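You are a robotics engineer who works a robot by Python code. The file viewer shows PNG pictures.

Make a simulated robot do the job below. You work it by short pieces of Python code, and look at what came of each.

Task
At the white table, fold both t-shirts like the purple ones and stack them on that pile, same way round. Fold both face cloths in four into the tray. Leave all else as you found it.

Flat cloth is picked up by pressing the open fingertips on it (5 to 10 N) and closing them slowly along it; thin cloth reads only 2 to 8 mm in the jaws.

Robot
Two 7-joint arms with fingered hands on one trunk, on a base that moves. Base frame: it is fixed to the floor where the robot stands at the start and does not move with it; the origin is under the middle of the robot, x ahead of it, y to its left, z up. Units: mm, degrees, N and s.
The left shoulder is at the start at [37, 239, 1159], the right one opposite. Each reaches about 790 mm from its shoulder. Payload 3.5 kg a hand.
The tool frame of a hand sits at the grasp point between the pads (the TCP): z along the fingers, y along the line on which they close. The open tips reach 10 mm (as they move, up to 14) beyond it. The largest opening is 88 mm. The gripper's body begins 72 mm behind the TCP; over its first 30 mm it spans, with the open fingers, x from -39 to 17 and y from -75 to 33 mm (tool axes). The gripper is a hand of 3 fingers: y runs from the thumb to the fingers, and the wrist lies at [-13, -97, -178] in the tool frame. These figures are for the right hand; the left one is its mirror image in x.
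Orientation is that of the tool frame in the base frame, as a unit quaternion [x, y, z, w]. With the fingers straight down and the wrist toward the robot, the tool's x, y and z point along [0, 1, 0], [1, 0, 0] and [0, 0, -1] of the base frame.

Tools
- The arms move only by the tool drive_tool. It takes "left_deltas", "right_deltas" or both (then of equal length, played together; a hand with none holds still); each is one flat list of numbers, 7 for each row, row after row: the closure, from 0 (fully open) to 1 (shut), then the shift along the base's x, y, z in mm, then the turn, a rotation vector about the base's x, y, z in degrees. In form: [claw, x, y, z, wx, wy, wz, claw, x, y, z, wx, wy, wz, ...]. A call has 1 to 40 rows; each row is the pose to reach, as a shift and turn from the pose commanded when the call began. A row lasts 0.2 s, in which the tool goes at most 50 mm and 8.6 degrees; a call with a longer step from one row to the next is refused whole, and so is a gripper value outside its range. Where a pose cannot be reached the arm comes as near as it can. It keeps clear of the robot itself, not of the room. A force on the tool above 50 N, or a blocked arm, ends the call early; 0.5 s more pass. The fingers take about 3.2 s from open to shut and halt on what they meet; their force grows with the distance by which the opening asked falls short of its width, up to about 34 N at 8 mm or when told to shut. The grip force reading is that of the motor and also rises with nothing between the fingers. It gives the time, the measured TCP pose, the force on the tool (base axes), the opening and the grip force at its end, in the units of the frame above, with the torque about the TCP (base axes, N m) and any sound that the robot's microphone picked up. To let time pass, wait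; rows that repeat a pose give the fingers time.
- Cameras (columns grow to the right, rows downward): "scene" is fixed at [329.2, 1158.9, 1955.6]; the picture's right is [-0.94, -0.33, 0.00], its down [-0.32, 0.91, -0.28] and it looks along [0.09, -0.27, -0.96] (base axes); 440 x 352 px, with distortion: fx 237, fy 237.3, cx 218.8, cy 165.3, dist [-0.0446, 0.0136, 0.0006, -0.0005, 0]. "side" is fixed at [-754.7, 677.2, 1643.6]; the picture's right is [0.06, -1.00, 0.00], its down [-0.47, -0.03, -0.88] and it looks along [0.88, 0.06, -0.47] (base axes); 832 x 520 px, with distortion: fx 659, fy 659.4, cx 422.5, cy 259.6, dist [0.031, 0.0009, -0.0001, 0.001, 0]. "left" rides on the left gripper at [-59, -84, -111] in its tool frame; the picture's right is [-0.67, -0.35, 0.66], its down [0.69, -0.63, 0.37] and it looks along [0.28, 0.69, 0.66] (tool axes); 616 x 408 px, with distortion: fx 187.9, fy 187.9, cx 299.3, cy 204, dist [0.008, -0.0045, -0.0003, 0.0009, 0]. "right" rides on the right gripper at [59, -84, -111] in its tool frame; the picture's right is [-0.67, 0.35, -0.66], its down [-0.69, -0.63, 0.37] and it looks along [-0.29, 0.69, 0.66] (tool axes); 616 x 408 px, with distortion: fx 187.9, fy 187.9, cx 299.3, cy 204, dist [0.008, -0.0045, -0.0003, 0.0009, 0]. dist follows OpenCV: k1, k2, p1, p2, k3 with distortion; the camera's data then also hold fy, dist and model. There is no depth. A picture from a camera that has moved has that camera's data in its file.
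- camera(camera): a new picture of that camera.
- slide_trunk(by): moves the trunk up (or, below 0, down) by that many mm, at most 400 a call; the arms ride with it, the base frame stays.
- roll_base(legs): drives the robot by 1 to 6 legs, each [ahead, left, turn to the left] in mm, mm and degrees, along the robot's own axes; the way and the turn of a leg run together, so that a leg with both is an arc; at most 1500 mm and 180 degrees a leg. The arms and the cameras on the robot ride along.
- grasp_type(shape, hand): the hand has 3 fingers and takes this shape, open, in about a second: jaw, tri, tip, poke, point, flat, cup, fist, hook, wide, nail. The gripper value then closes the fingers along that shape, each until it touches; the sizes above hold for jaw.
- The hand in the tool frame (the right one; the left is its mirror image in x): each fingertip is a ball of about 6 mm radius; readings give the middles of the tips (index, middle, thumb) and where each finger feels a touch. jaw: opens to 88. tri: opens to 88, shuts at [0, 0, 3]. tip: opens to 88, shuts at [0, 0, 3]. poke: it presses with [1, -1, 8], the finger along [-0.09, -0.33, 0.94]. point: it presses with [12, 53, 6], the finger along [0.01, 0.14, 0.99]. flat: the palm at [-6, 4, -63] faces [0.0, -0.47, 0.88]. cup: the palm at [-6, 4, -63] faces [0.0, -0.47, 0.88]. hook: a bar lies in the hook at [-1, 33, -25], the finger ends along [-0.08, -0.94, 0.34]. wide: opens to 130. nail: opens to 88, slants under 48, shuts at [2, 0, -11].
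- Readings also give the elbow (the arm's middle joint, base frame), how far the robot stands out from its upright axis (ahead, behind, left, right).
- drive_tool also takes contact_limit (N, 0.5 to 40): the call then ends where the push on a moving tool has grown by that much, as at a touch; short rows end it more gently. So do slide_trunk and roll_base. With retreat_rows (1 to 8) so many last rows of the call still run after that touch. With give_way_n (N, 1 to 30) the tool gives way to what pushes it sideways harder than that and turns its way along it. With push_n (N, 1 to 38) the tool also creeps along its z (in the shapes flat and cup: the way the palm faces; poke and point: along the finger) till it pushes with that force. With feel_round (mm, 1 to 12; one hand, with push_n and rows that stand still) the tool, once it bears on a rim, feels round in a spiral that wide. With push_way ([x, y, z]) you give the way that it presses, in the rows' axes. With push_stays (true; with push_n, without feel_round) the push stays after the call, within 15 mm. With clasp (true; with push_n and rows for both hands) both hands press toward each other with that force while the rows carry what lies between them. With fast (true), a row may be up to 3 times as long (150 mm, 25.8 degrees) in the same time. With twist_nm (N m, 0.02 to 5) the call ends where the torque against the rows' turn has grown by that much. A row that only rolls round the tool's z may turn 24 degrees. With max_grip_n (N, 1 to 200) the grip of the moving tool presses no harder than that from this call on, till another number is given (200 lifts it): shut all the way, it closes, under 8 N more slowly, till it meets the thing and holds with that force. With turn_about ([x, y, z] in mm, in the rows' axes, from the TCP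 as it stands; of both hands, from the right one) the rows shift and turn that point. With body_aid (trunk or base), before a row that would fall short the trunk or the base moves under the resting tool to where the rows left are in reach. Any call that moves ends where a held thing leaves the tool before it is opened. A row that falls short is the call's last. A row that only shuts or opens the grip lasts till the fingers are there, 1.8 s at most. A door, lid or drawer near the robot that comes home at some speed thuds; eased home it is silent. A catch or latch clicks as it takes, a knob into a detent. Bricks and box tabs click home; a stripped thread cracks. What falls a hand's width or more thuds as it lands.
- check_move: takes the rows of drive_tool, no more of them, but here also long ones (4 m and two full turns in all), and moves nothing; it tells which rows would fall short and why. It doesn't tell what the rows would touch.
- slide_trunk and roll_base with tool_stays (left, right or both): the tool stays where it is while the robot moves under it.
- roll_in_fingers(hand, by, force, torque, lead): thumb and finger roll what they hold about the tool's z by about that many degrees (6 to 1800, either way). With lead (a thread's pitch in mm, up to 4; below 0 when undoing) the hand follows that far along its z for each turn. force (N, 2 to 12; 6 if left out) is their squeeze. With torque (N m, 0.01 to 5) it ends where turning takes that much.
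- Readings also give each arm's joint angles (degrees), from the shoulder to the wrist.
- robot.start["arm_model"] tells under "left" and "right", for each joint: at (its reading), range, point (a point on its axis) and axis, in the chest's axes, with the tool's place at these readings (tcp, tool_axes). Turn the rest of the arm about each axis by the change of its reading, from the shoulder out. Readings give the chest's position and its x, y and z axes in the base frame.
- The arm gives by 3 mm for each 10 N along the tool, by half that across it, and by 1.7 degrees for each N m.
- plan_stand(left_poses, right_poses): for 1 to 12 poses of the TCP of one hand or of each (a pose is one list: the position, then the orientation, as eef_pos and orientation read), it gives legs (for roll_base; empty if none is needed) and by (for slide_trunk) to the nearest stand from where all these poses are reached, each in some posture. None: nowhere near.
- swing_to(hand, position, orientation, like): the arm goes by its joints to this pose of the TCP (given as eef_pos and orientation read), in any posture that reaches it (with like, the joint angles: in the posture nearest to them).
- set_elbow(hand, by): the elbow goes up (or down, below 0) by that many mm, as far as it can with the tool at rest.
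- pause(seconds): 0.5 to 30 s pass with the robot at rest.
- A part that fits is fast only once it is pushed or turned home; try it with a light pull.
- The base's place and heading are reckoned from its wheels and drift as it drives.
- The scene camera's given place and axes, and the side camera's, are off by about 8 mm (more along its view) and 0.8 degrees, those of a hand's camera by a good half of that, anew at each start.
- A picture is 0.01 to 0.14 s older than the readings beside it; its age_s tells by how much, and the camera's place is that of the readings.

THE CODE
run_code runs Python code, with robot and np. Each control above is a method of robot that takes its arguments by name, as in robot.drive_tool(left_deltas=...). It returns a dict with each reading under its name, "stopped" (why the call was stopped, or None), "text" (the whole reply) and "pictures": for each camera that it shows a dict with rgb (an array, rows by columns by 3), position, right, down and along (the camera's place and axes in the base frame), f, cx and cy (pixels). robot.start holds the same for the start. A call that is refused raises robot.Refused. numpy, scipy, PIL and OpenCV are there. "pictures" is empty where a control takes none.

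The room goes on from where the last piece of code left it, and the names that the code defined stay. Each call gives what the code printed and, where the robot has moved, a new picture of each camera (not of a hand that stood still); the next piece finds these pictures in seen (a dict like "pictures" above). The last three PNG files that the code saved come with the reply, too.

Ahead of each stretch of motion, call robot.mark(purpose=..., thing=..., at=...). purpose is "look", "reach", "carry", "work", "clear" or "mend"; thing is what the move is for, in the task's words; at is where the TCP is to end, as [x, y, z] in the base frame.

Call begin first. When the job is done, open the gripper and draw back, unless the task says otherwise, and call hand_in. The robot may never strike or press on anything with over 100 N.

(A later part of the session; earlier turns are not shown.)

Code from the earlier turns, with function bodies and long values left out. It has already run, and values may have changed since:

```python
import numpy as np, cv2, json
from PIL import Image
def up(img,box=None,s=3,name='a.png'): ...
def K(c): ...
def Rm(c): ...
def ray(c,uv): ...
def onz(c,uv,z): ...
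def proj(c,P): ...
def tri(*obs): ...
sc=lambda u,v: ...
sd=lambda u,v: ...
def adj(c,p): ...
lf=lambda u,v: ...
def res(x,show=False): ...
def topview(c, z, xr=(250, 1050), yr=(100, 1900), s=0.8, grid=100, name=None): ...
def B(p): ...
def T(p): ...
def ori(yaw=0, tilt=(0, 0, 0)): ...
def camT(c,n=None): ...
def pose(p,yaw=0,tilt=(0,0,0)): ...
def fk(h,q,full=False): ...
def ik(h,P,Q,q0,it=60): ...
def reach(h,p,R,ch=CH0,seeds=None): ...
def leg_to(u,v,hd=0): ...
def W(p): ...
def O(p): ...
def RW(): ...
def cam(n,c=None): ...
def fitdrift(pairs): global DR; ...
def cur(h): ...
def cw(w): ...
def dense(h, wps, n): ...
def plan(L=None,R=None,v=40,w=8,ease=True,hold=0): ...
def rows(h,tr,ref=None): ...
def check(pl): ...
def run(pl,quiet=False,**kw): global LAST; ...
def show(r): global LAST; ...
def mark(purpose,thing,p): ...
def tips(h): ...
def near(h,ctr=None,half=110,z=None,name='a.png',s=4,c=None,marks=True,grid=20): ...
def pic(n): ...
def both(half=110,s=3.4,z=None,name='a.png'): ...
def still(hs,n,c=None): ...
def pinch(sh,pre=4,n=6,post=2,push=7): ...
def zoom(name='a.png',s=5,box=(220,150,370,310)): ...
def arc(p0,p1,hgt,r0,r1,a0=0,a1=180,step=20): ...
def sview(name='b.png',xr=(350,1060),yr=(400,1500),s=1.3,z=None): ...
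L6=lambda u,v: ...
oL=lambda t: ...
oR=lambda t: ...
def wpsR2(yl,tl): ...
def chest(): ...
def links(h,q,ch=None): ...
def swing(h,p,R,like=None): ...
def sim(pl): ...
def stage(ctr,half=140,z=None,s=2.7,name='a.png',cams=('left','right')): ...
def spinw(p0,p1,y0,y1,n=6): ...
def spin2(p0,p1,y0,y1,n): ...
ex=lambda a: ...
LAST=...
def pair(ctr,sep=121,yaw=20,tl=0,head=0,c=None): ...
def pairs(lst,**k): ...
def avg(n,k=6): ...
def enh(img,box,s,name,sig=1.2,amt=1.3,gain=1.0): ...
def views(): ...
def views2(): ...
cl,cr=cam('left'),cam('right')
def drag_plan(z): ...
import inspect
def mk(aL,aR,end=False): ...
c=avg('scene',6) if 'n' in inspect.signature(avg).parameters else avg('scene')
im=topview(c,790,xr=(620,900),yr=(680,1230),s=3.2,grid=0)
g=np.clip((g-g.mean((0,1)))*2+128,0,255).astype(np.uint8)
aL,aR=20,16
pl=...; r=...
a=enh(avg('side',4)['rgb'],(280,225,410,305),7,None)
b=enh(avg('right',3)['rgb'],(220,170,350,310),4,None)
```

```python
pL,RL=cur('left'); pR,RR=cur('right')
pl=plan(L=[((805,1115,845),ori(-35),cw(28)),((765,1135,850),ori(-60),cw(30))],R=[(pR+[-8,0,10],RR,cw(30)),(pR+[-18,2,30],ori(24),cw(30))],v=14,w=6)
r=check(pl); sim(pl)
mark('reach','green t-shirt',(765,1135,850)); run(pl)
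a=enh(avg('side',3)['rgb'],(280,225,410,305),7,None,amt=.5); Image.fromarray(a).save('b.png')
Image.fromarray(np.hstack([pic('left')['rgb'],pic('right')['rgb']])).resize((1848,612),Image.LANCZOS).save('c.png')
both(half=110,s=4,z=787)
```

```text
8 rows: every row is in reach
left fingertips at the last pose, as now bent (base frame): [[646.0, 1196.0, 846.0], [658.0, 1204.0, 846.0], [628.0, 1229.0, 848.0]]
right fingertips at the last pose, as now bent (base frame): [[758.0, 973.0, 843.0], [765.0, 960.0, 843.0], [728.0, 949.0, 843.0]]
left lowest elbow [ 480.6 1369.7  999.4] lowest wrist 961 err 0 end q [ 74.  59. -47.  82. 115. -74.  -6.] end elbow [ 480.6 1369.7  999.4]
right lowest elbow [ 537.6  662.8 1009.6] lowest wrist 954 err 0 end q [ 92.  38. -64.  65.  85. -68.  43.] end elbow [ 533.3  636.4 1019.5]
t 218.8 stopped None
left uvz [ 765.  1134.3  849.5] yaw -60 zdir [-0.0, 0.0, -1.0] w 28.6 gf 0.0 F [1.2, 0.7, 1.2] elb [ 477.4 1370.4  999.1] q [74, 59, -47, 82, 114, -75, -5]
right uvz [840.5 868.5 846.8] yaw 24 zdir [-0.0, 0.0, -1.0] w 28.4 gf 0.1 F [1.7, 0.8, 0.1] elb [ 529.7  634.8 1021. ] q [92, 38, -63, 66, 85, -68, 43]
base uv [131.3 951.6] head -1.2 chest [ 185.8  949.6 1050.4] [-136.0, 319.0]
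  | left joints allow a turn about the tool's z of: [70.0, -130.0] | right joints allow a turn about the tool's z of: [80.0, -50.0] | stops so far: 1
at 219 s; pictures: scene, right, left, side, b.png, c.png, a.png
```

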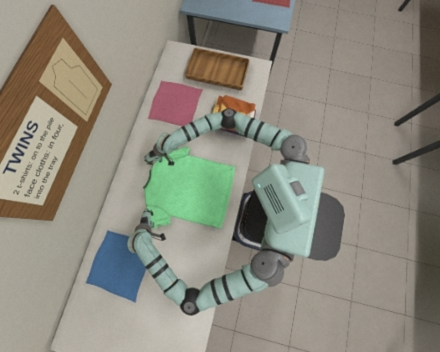

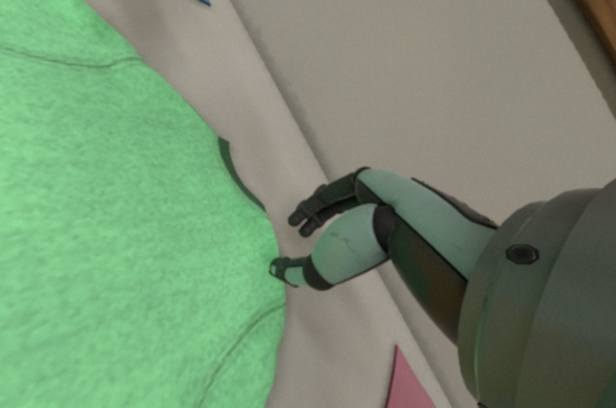

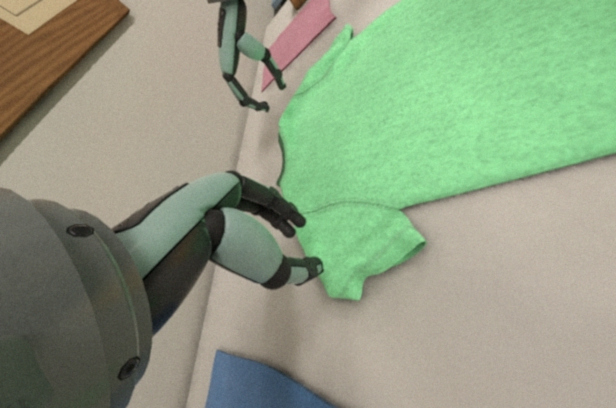

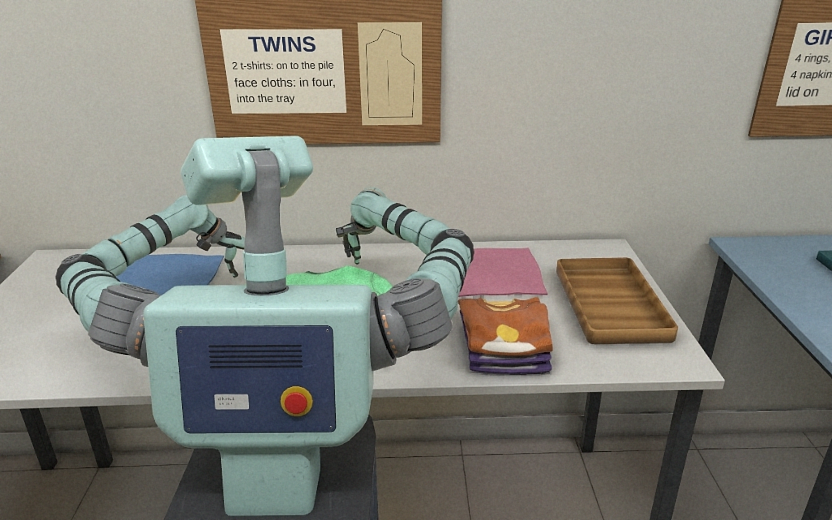

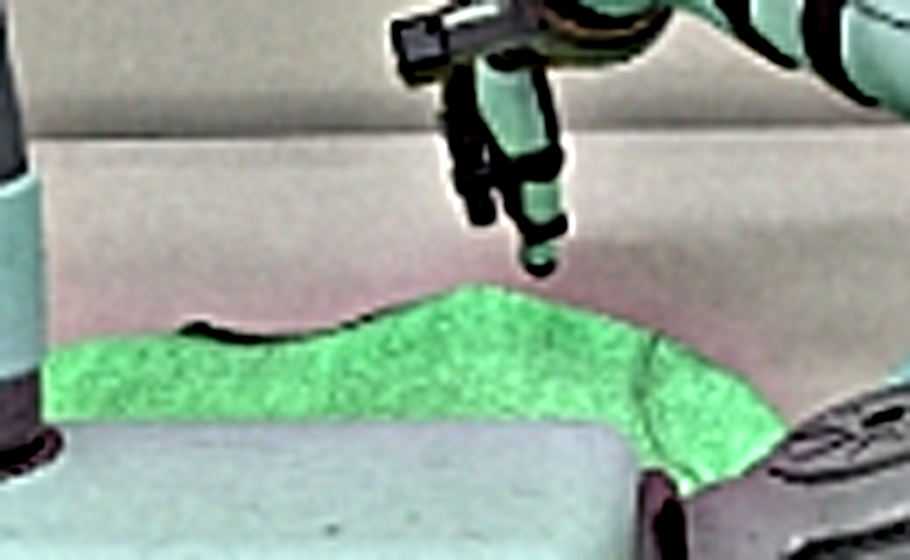

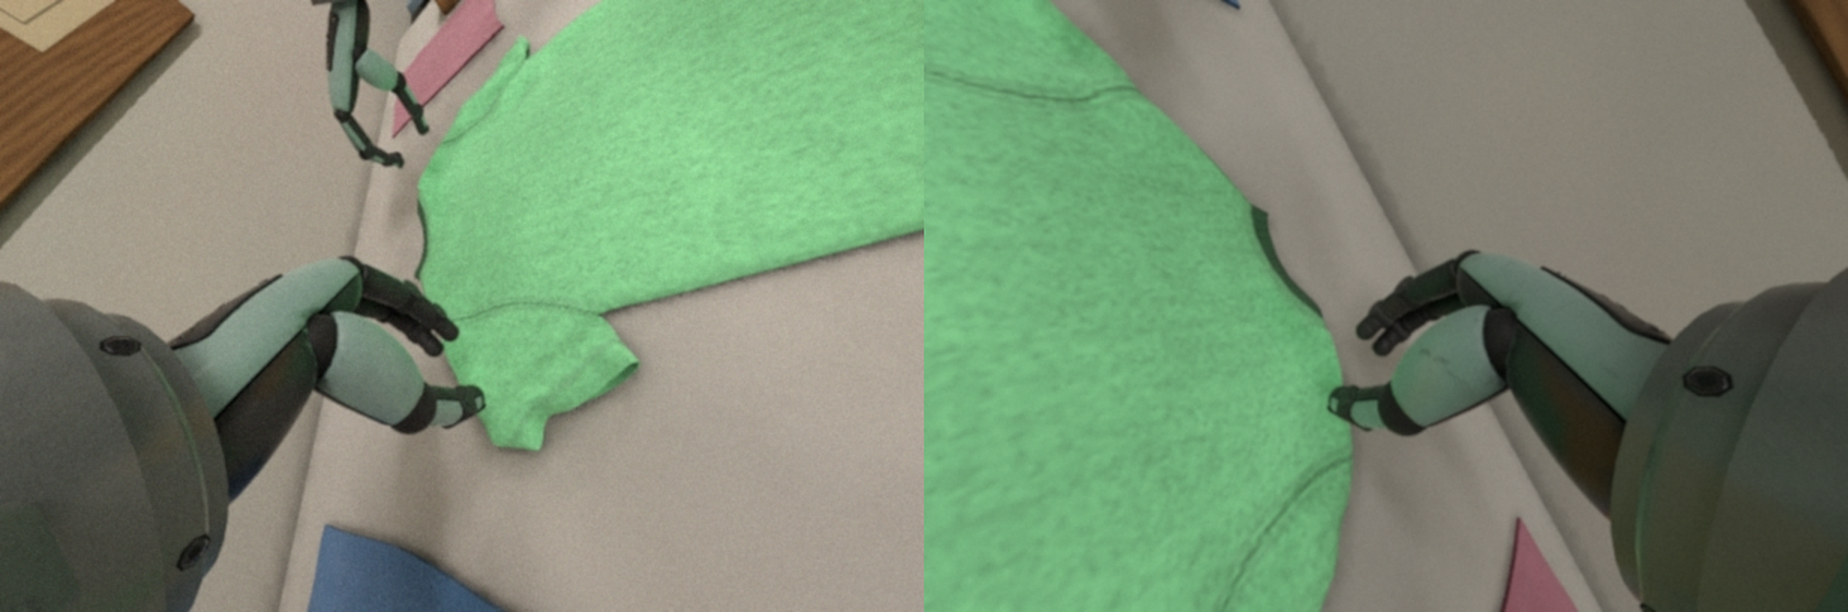

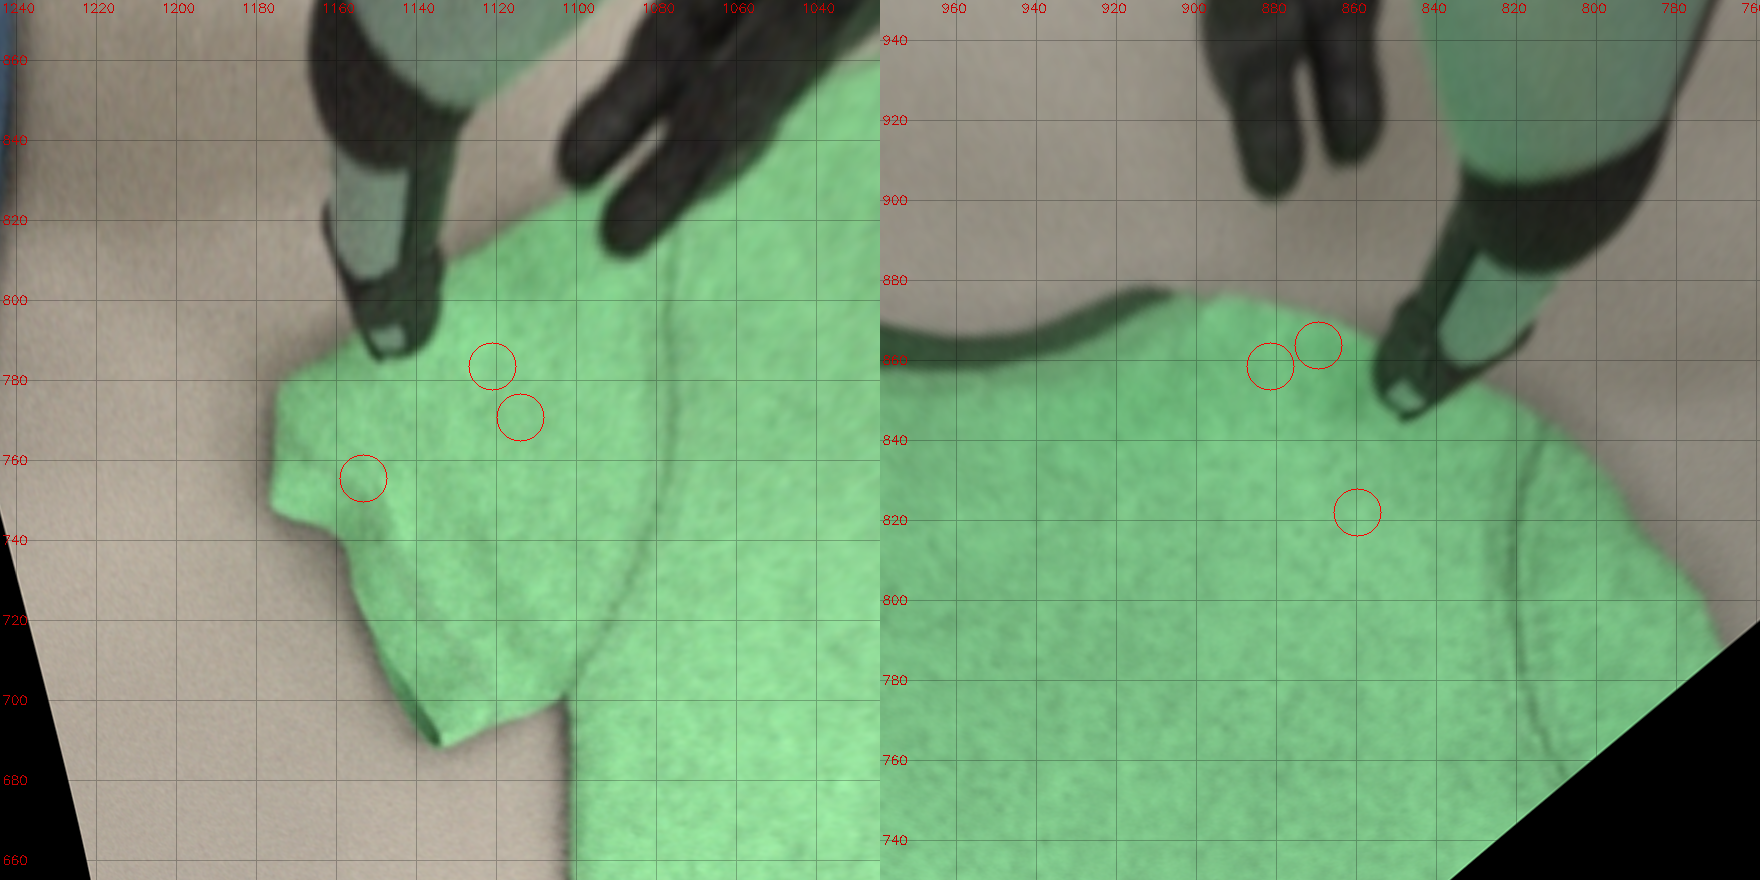

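```python
pl=plan(L=[((766,1146,828),ori(-72),cw(29))],R=[((740,905,872),ori(38),cw(28)),((560,1020,868),ori(70),cw(28)),((463,1076,826),ori(85),cw(28))],v=42,w=8)
r=check(pl); sim(pl)
```

```text
Traceback (most recent call last):
  File "code83", line 1, in <module>
    pl=plan(L=[((766,1146,828),ori(-72),cw(29))],R=[((740,905,872),ori(38),cw(28)),((560,1020,868),ori(70),cw(28)),((463,1076,826),ori(85),cw(28))],v=42,w=8)
  File "code9", line 24, in plan
    seg=np.max([np.maximum(np.linalg.norm(np.diff(P,axis=0),axis=1)/v,np.degrees((Q[1:]*Q[:-1].inv()).magnitude())/w) for P,Q,C in H.values()],axis=0)+1e-3
        ~~~~~~^^^^^^^^^^^^^^^^^^^^^^^^^^^^^^^^^^^^^^^^^^^^^^^^^^^^^^^^^^^^^^^^^^^^^^^^^^^^^^^^^^^^^^^^^^^^^^^^^^^^^^^^^^^^^^^^^^^^^^^^^^^^^^^^^^^^^^^^
ValueError: setting an array element with a sequence. The requested array has an inhomogeneous shape after 1 dimensions. The detected shape was (2,) + inhomogeneous part.
at 219 s; pictures: none, as the robot has not moved
```

```python
def simz(pl):
    ch=chest(); out={}
    for h,tr in pl.items():
        q=np.array(LAST[h+'_joint angles'],float); lo=1e9; em=0; j4=0
        for p,R,c in tr:
            q,e=reach(h,p,R,ch,[q]); pts=links(h,q,ch)[0]; em=max(em,e); lo=min(lo,pts[3][2]); j4=max(j4,q[3])
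        out[h]=(round(lo),round(em),round(j4),q.round().tolist())
    print(out); return min(v[0] for v in out.values())
def ok(pl,zmin=880):
    r=robot.check_move(**{h+'_deltas':rows(h,[t[j] for j in np.unique(np.linspace(0,len(t)-1,min(len(t),40)).round().astype(int))]) for h,t in pl.items()})
    good='every row' in r['text']; print(len(next(iter(pl.values()))),'rows', 'in reach' if good else r['text'])
    return good and simz(pl)>=zmin
def raw(name='c.png'): Image.fromarray(np.hstack([pic('left')['rgb'],pic('right')['rgb']])).resize((1848,612),Image.LANCZOS).save(name)
pl=plan(L=[((765,1138,845),ori(-63),cw(29)),((766,1143,836),ori(-68),cw(29)),((766,1146,828),ori(-72),cw(29))],R=[((740,905,872),ori(38),cw(28)),((560,1020,868),ori(70),cw(28)),((463,1076,826),ori(85),cw(28))],v=42,w=8)
if ok(pl):
    mark('reach','green t-shirt',(463,1076,826)); run(pl)
    both(half=90,s=4.8,z=787); sview(xr=(350,950),yr=(600,1300),s=1.7,z=785)
```

```text
12 rows in reach
{'left': (983, 0, 82, [73.0, 55.0, -45.0, 73.0, 123.0, -82.0, -23.0]), 'right': (981, 0, 118, [90.0, 24.0, -72.0, 118.0, 81.0, -73.0, 48.0])}
t 221.7 stopped None
left uvz [ 765.5 1147.   827.9] yaw -72 zdir [-0.0, -0.0, -1.0] w 28.6 gf 0.1 F [-0.2, 0.4, 2.5] elb [ 482.2 1359.8  984. ] q [73, 56, -44, 74, 123, -82, -22]
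right uvz [ 462.3 1075.7  825.7] yaw 85 zdir [0.0, 0.01, -1.0] w 27.4 gf 0.1 F [0.4, 3.6, -0.3] elb [533.9 698.7 988. ] q [90, 25, -73, 119, 81, -72, 49]
base uv [131.3 951.6] head -1.2 chest [ 185.3  950.3 1050. ] [-136.0, 319.0]
  | left joints allow a turn about the tool's z of: [50.0, -140.0] | right joints allow a turn about the tool's z of: [80.0, -120.0] | stops so far: 1
at 222 s; pictures: scene, right, left, side, a.png, b.png
```

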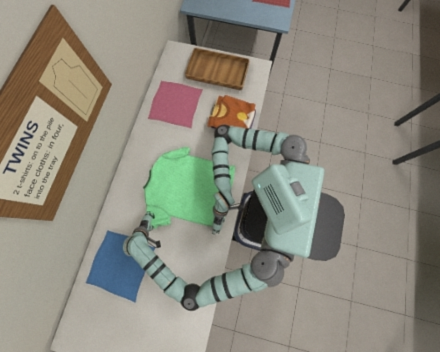

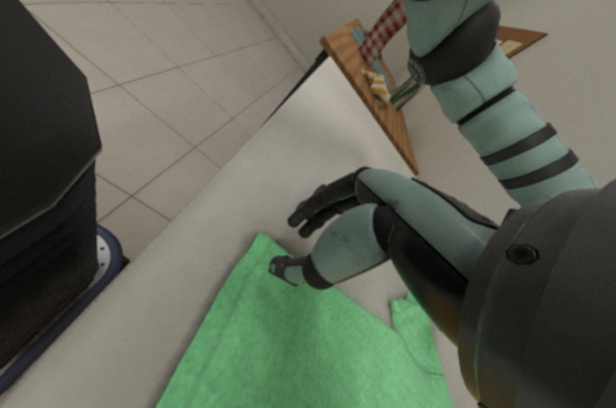

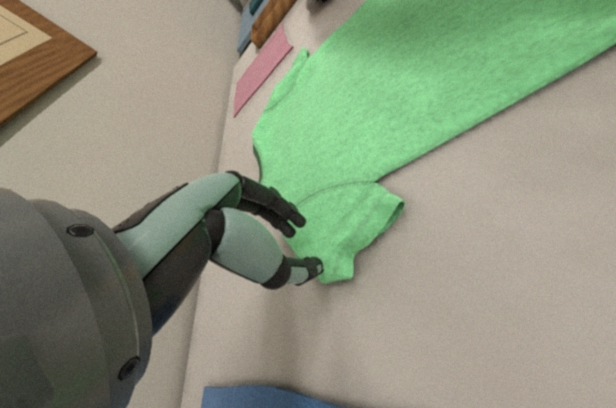

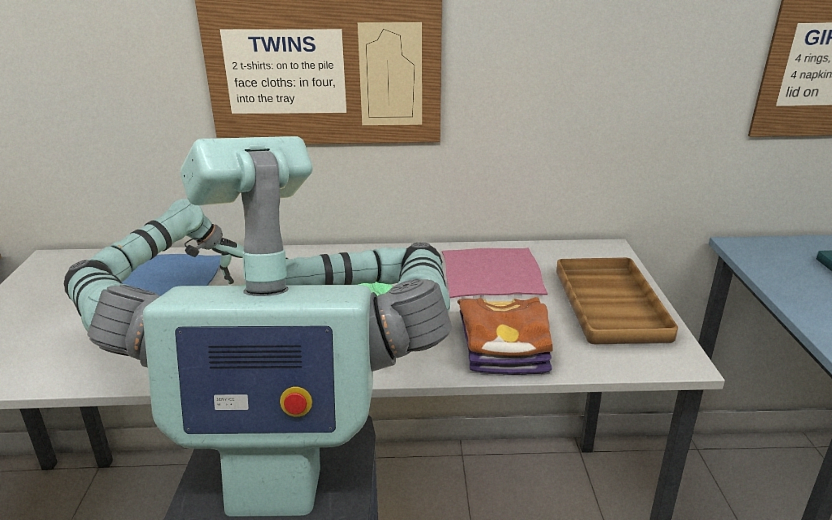

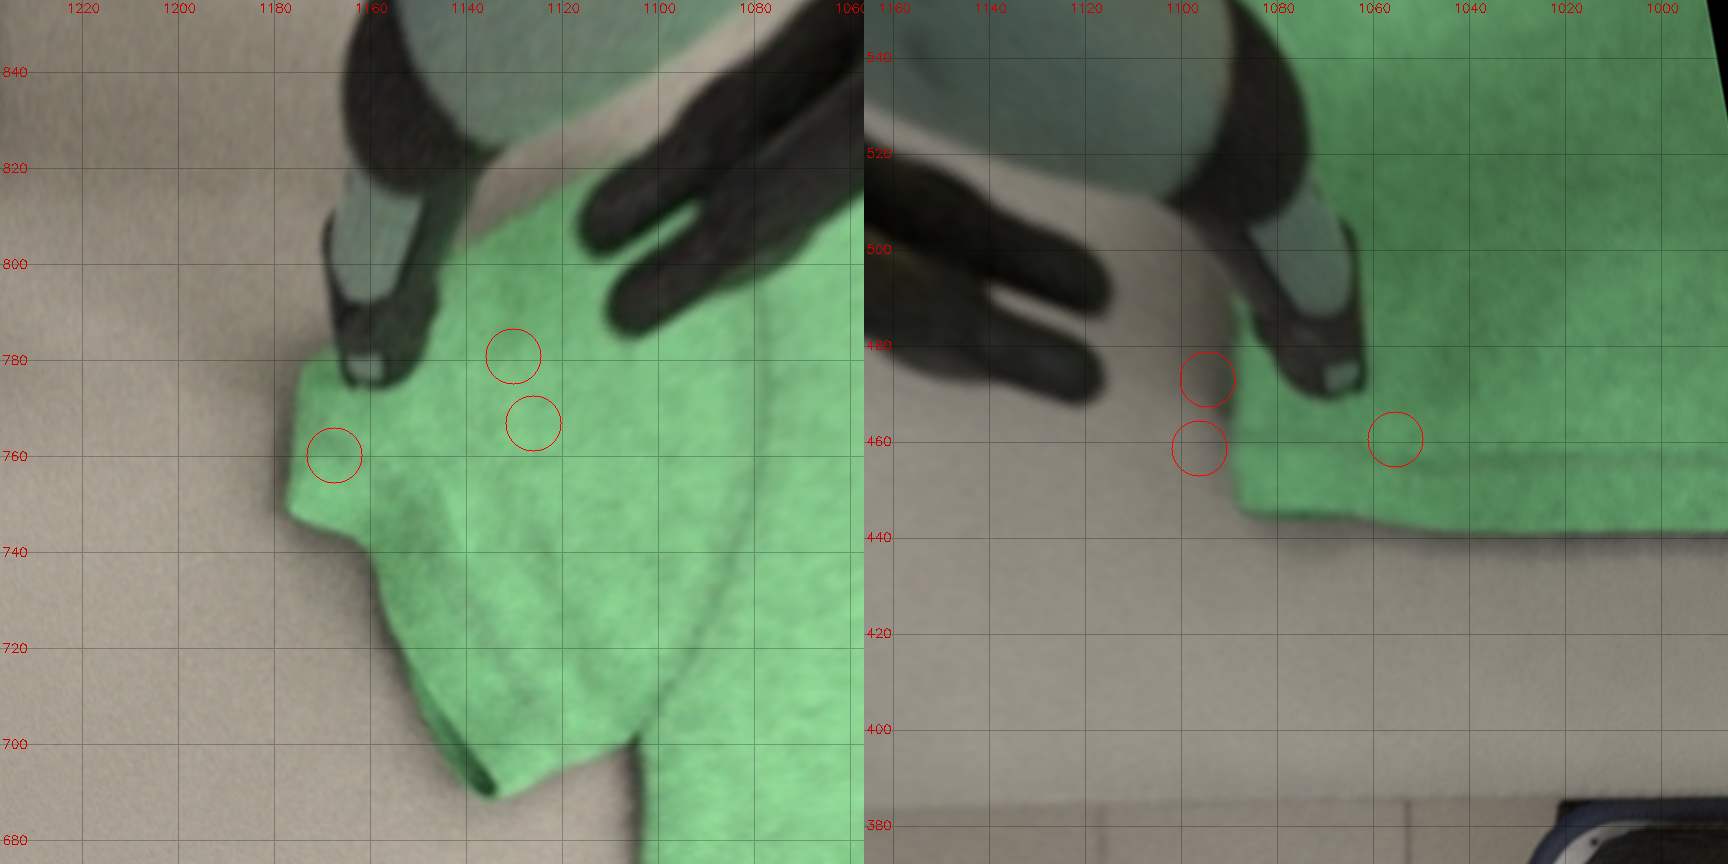

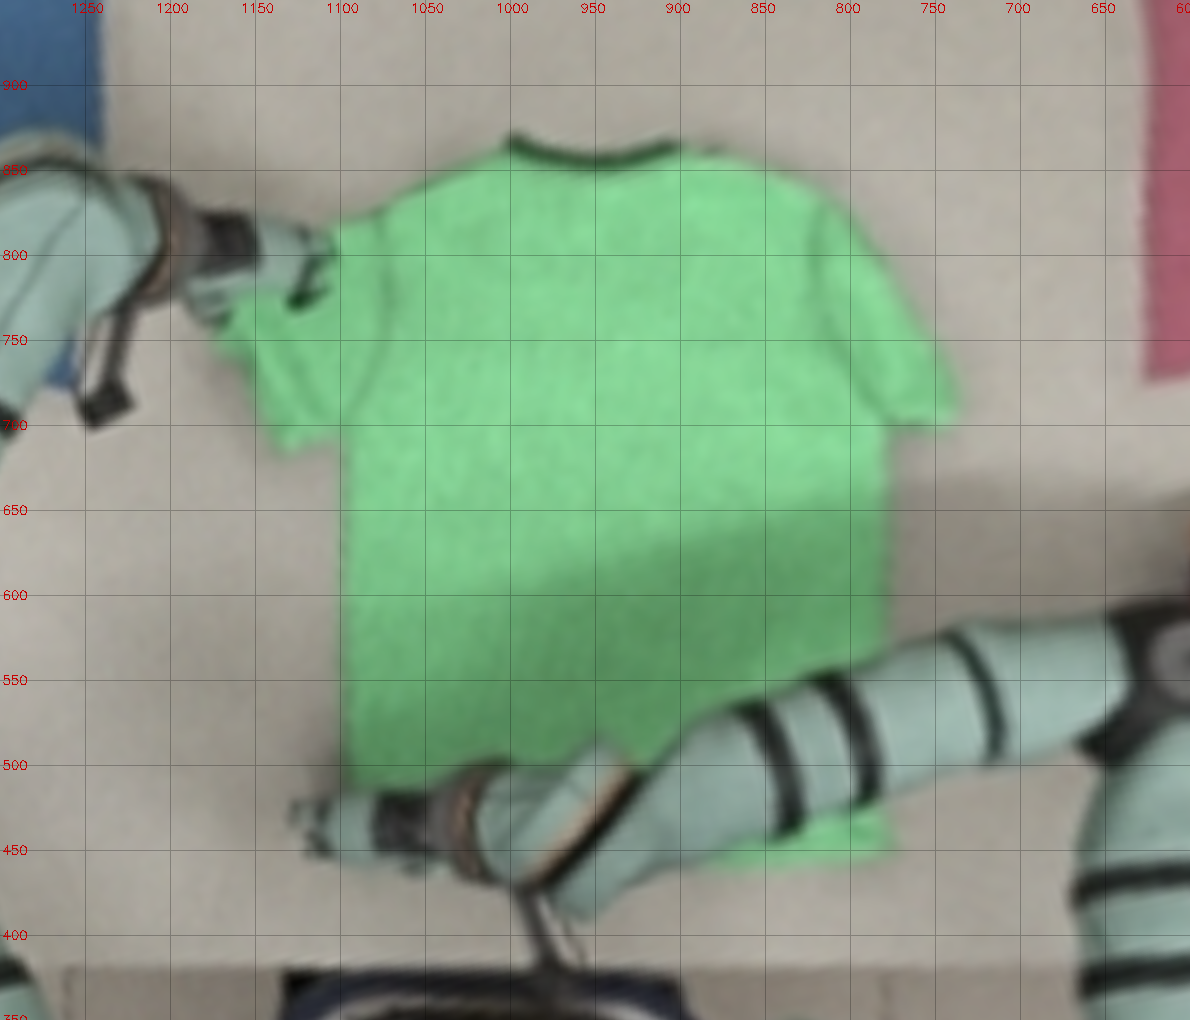

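```python
pl=plan(L=[((765,1148,795),ori(-72),cw(29))],R=[((463,1064,795),ori(86)*ex(-2),cw(28))],v=12,w=6)
mark('reach','green t-shirt',(463,1064,795)); run(pl,quiet=True)
pinch({'left':(3,-11),'right':(-1,-15)},pre=3,n=7,push=7)
both(half=90,s=4.8,z=790); zoom('c.png')
```

```text
t 226.6 stopped None
left uvz [ 768.4 1135.6  790.3] yaw -72 zdir [0.01, -0.0, -1.0] w 8.5 gf 12.1 F [1.2, 2.3, 6.7] elb [ 483.9 1348.5  963. ] q [70, 52, -45, 72, 119, -78, -25]
right uvz [ 461.9 1050.6  789.7] yaw 86 zdir [0.0, 0.03, -1.0] w 10.9 gf 11.7 F [1.9, 4.8, 7.2] elb [521.1 665.  956. ] q [83, 29, -75, 122, 74, -68, 44]
base uv [131.3 951.6] head -1.2 chest [ 183.8  949.9 1050.1] [-136.0, 319.0]
  | left joints allow a turn about the tool's z of: [50.0, -140.0] | right joints allow a turn about the tool's z of: [80.0, -270.0] | stops so far: 1
at 227 s; pictures: scene, right, left, side, a.png, c.png
```

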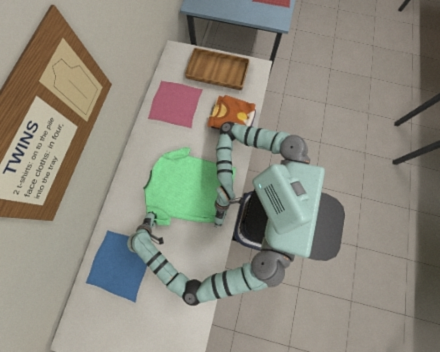

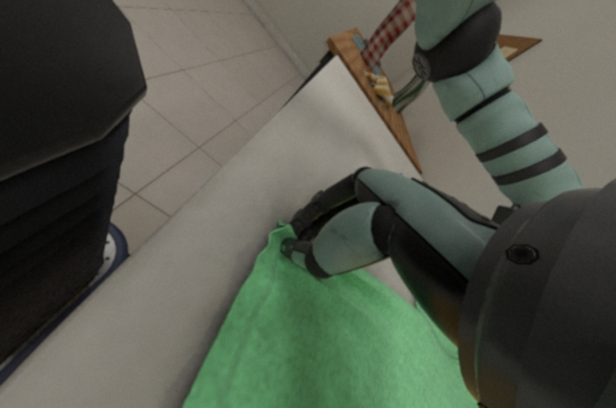

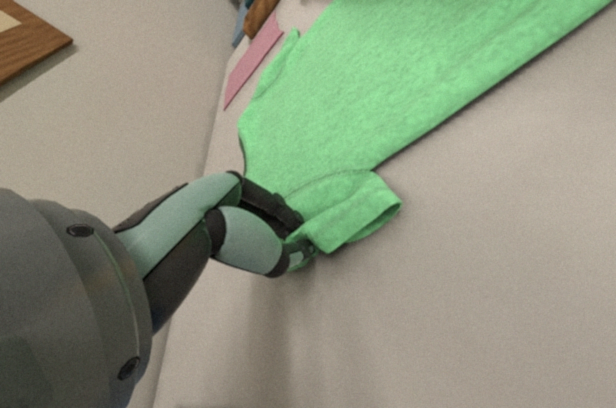

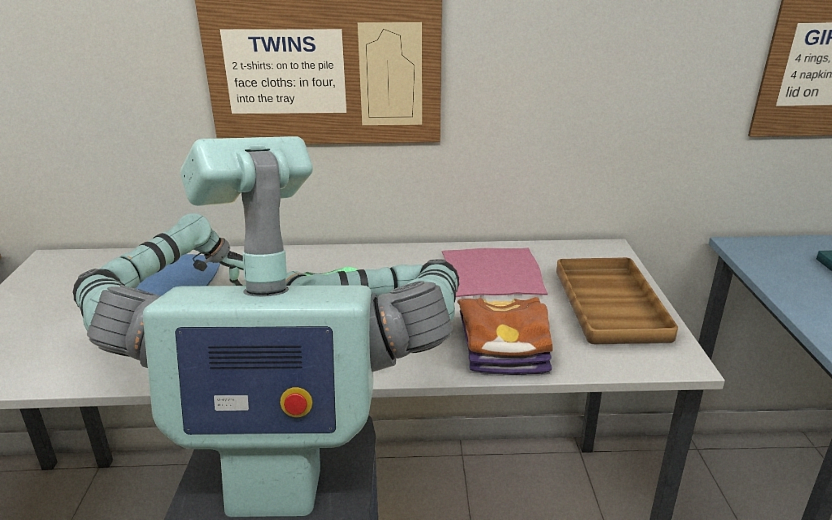

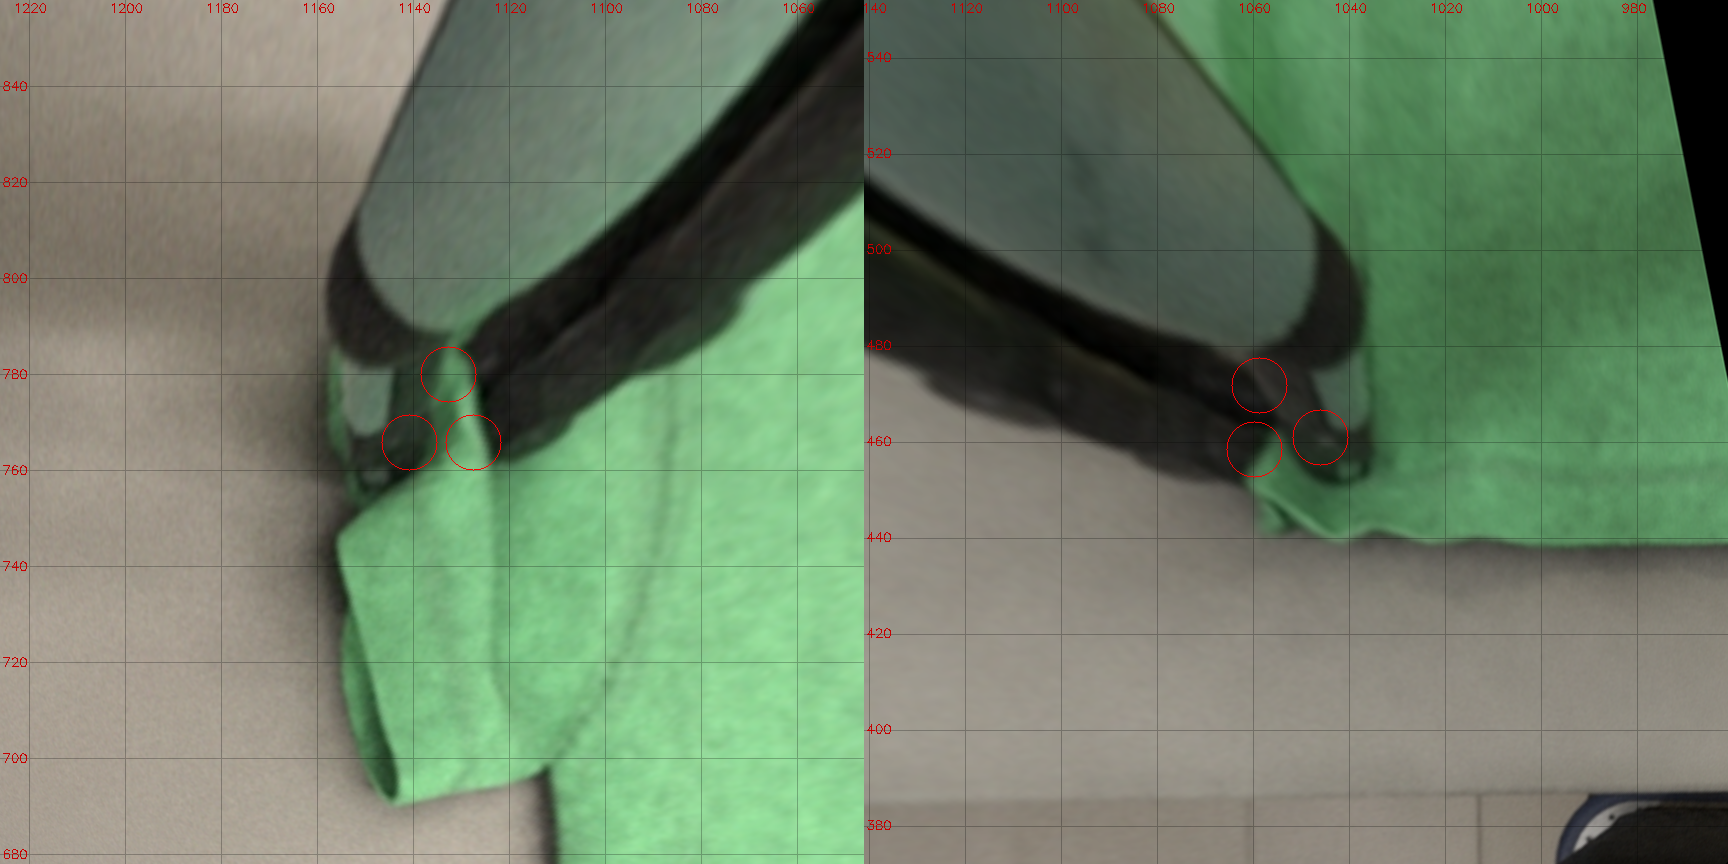

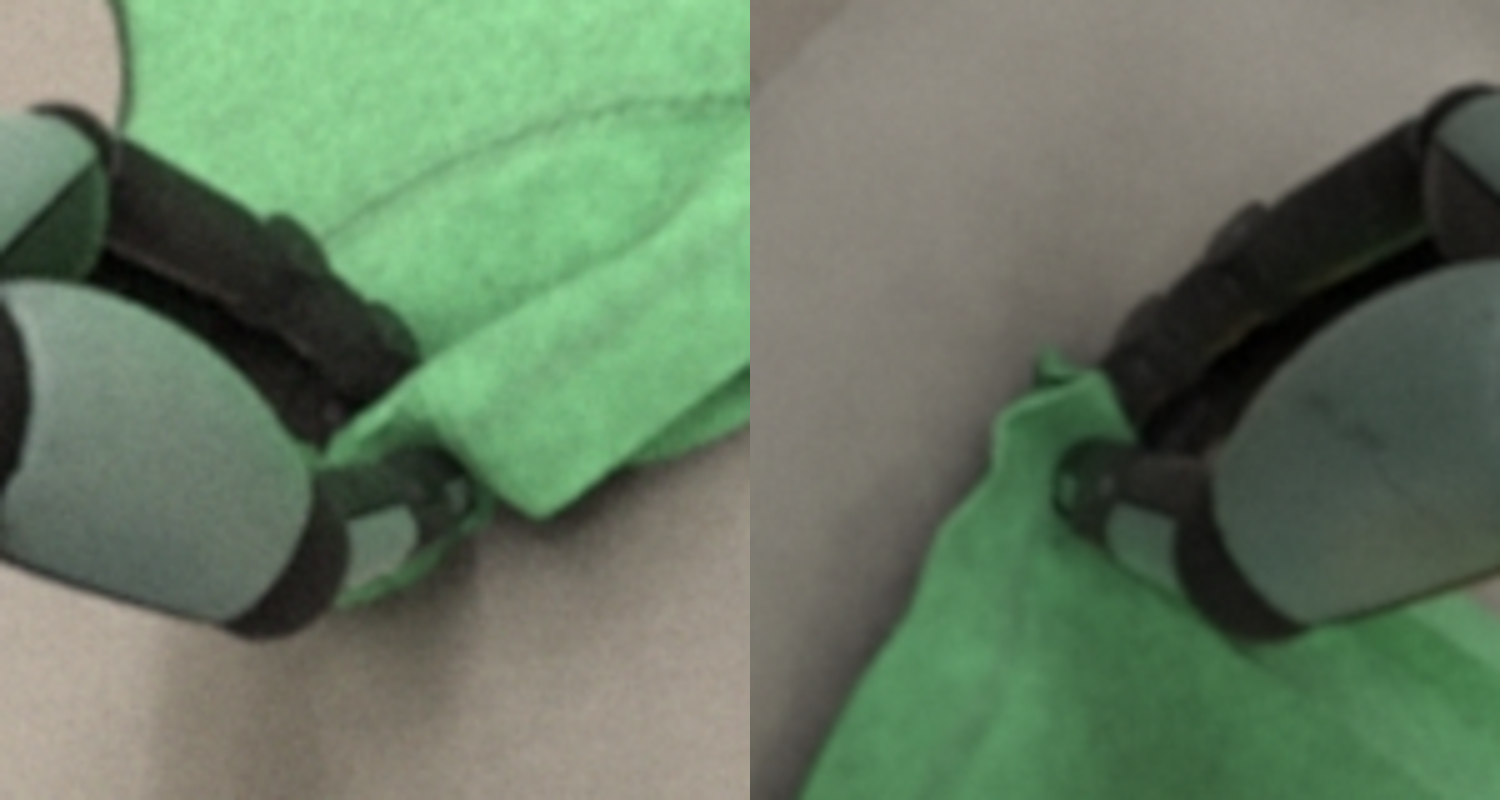

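```python
pL,RL=cur('left'); pR,RR=cur('right')
A=arc(pL,(768,966,814),76,RL,ori(-72,(22,0,0))); Bq=arc(pR,(462,987,804),27,RR,ori(86,(22,0,0)))
pl=plan(L=[(p,R,1) for p,R in A],R=[(p,R,1) for p,R in Bq],v=20,w=6)
if ok(pl):
    mark('work','green t-shirt',(768,966,814)); run(pl)
    sview(xr=(350,950),yr=(600,1300),s=1.7,z=788); raw()
```

```text
14 rows in reach
{'left': (968, 0, 75, [94.0, 27.0, -64.0, 60.0, 105.0, -88.0, 3.0]), 'right': (918, 0, 134, [64.0, 49.0, -66.0, 134.0, 66.0, -43.0, 22.0])}
t 230.5 stopped None
left uvz [768.  966.3 810.8] yaw -71 zdir [-0.0, 0.38, -0.93] w 4.9 gf 12.1 F [-0.4, 0.0, 2.3] elb [ 546.1 1195.5 1011. ] q [93, 27, -63, 60, 104, -89, 4]
right uvz [462.9 986.3 801.1] yaw 86 zdir [-0.0, 0.37, -0.93] w 7.7 gf 12.1 F [0.7, 4.2, 0.2] elb [452.9 542.9 919. ] q [64, 49, -66, 134, 66, -43, 22]
base uv [131.3 951.6] head -1.2 chest [ 185.3  948.7 1049.9] [-136.0, 319.0]
  | left joints allow a turn about the tool's z of: [30.0, -130.0] | right joints allow a turn about the tool's z of: [100.0, -260.0] | stops so far: 1
at 231 s; pictures: scene, right, left, side, b.png, c.png
```

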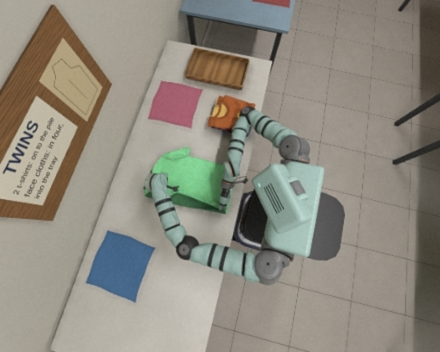

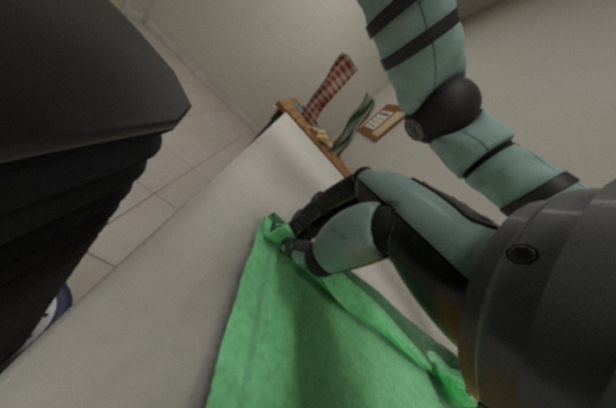

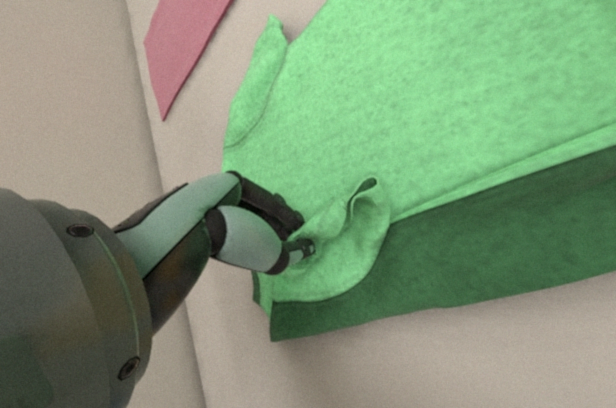

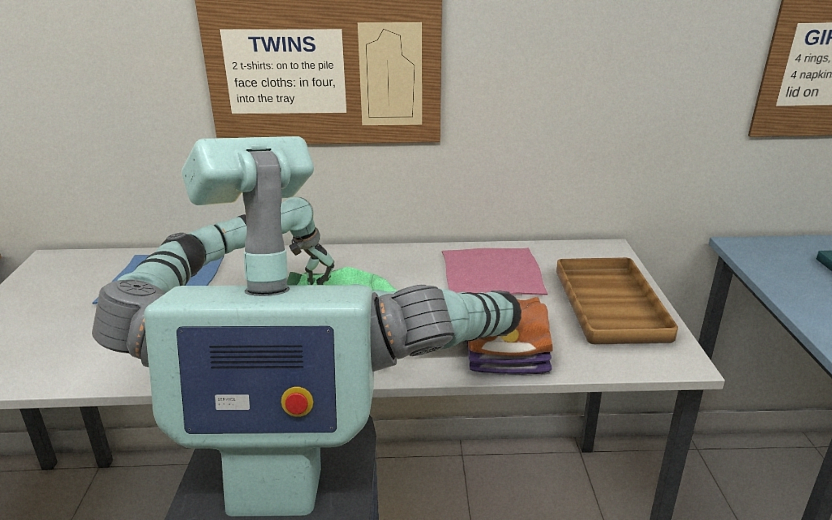

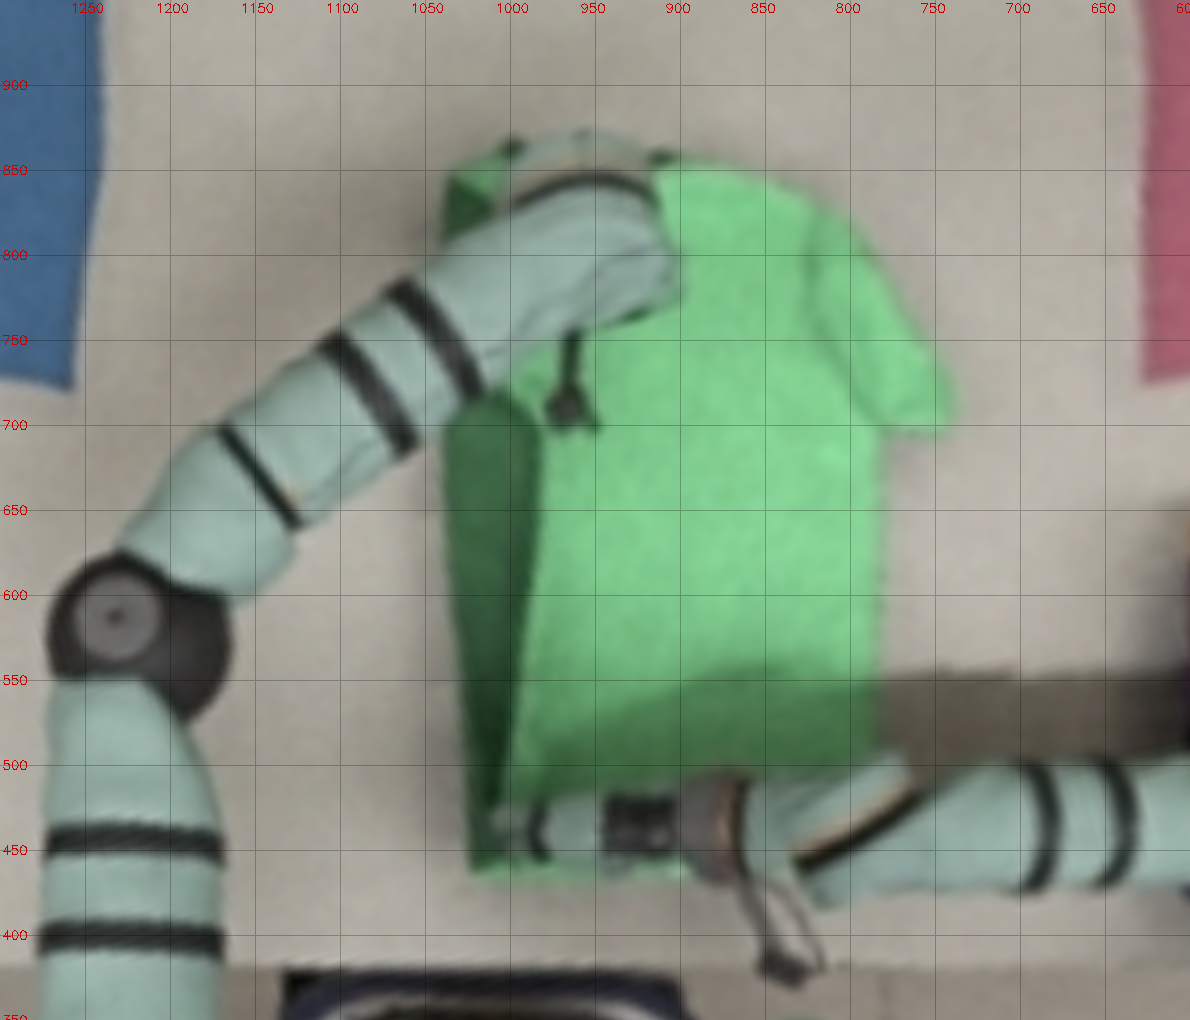

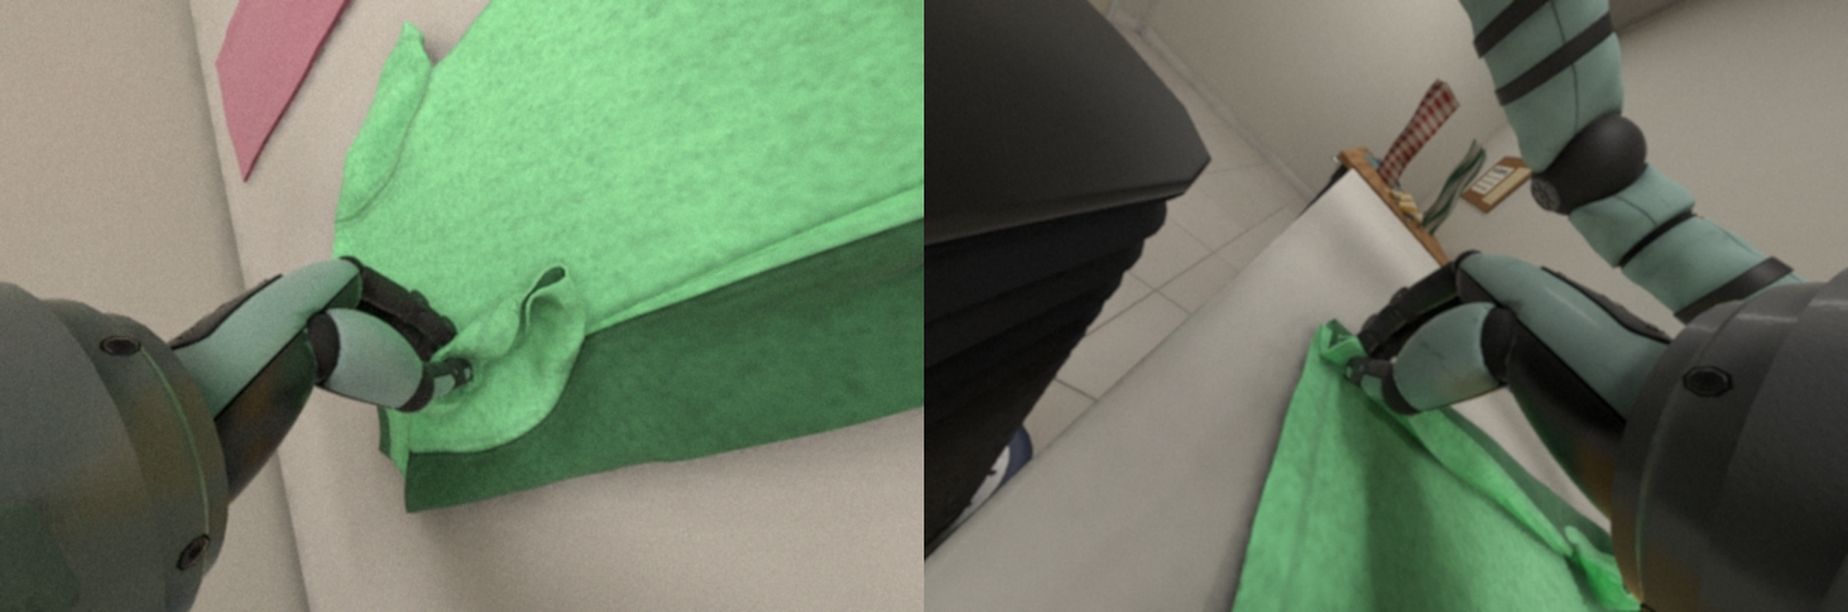

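```python
mark('clear','green t-shirt',cur('right')[0])
r=robot.set_elbow(hand='right',by=70); show(r)
pL,RL=cur('left'); pR,RR=cur('right')
pl=plan(L=[(pL+[0,-3,-2],RL,cw(14)),(pL+[0,-16,-6],ori(-71,(14,0,0)),cw(22)),(pL+[0,-34,-7],ori(-70,(5,0,0)),cw(22)),(pL+[0,-44,22],ori(-66),cw(24))],
        R=[(pR+[0,-3,0],RR,cw(14)),(pR+[0,-16,-2],ori(86,(13,0,0)),cw(22)),(pR+[0,-36,-2],ori(86,(3,0,0)),cw(22)),(pR+[4,-46,28],ori(82),cw(24))],v=8,w=4,ease=False)
if ok(pl,925):
    mark('clear','green t-shirt',pR+[4,-46,28]); run(pl)
    sview(xr=(350,950),yr=(400,1200),s=1.7,z=788); raw()
```

```text
t 231.7 stopped None
left uvz [768.2 966.3 811.3] yaw -71 zdir [-0.0, 0.38, -0.93] w 4.9 gf 12.1 F [0.0, 0.2, 2.4] elb [ 546.1 1195.5 1011. ] q [93, 28, -63, 60, 104, -89, 4]
right uvz [463.  986.1 801.1] yaw 86 zdir [-0.0, 0.37, -0.93] w 7.7 gf 11.9 F [-0.5, 1.6, 2.0] elb [482.6 547.6 984. ] q [79, 53, -83, 134, 50, -30, 37]
base uv [131.3 951.6] head -1.2 chest [ 185.4  948.5 1049.9] [-136.0, 319.0]
  | stops so far: 1
10 rows in reach
{'left': (978, 0, 68, [86.0, 31.0, -55.0, 68.0, 101.0, -72.0, 4.0]), 'right': (991, 0, 138, [102.0, 55.0, -90.0, 138.0, 75.0, -49.0, 47.0])}
t 234.0 stopped None
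left uvz [768.1 922.6 833.3] yaw -66 zdir [0.0, 0.0, -1.0] w 24.8 gf 0.2 F [0.2, 0.1, 2.0] elb [ 539.4 1225.5  990. ] q [87, 31, -56, 69, 102, -71, 4]
right uvz [467.2 940.1 829.2] yaw 82 zdir [0.0, 0.0, -1.0] w 23.5 gf 0.1 F [0.8, 4.4, -0.9] elb [ 503.2  569.4 1089. ] q [102, 56, -90, 139, 75, -48, 47]
base uv [131.3 951.6] head -1.2 chest [ 185.2  949.  1050.1] [-136.0, 319.0]
  | left joints allow a turn about the tool's z of: [40.0, -130.0] | right joints allow a turn about the tool's z of: [20.0, -280.0] | stops so far: 1
at 234 s; pictures: scene, right, left, side, b.png, c.png
```

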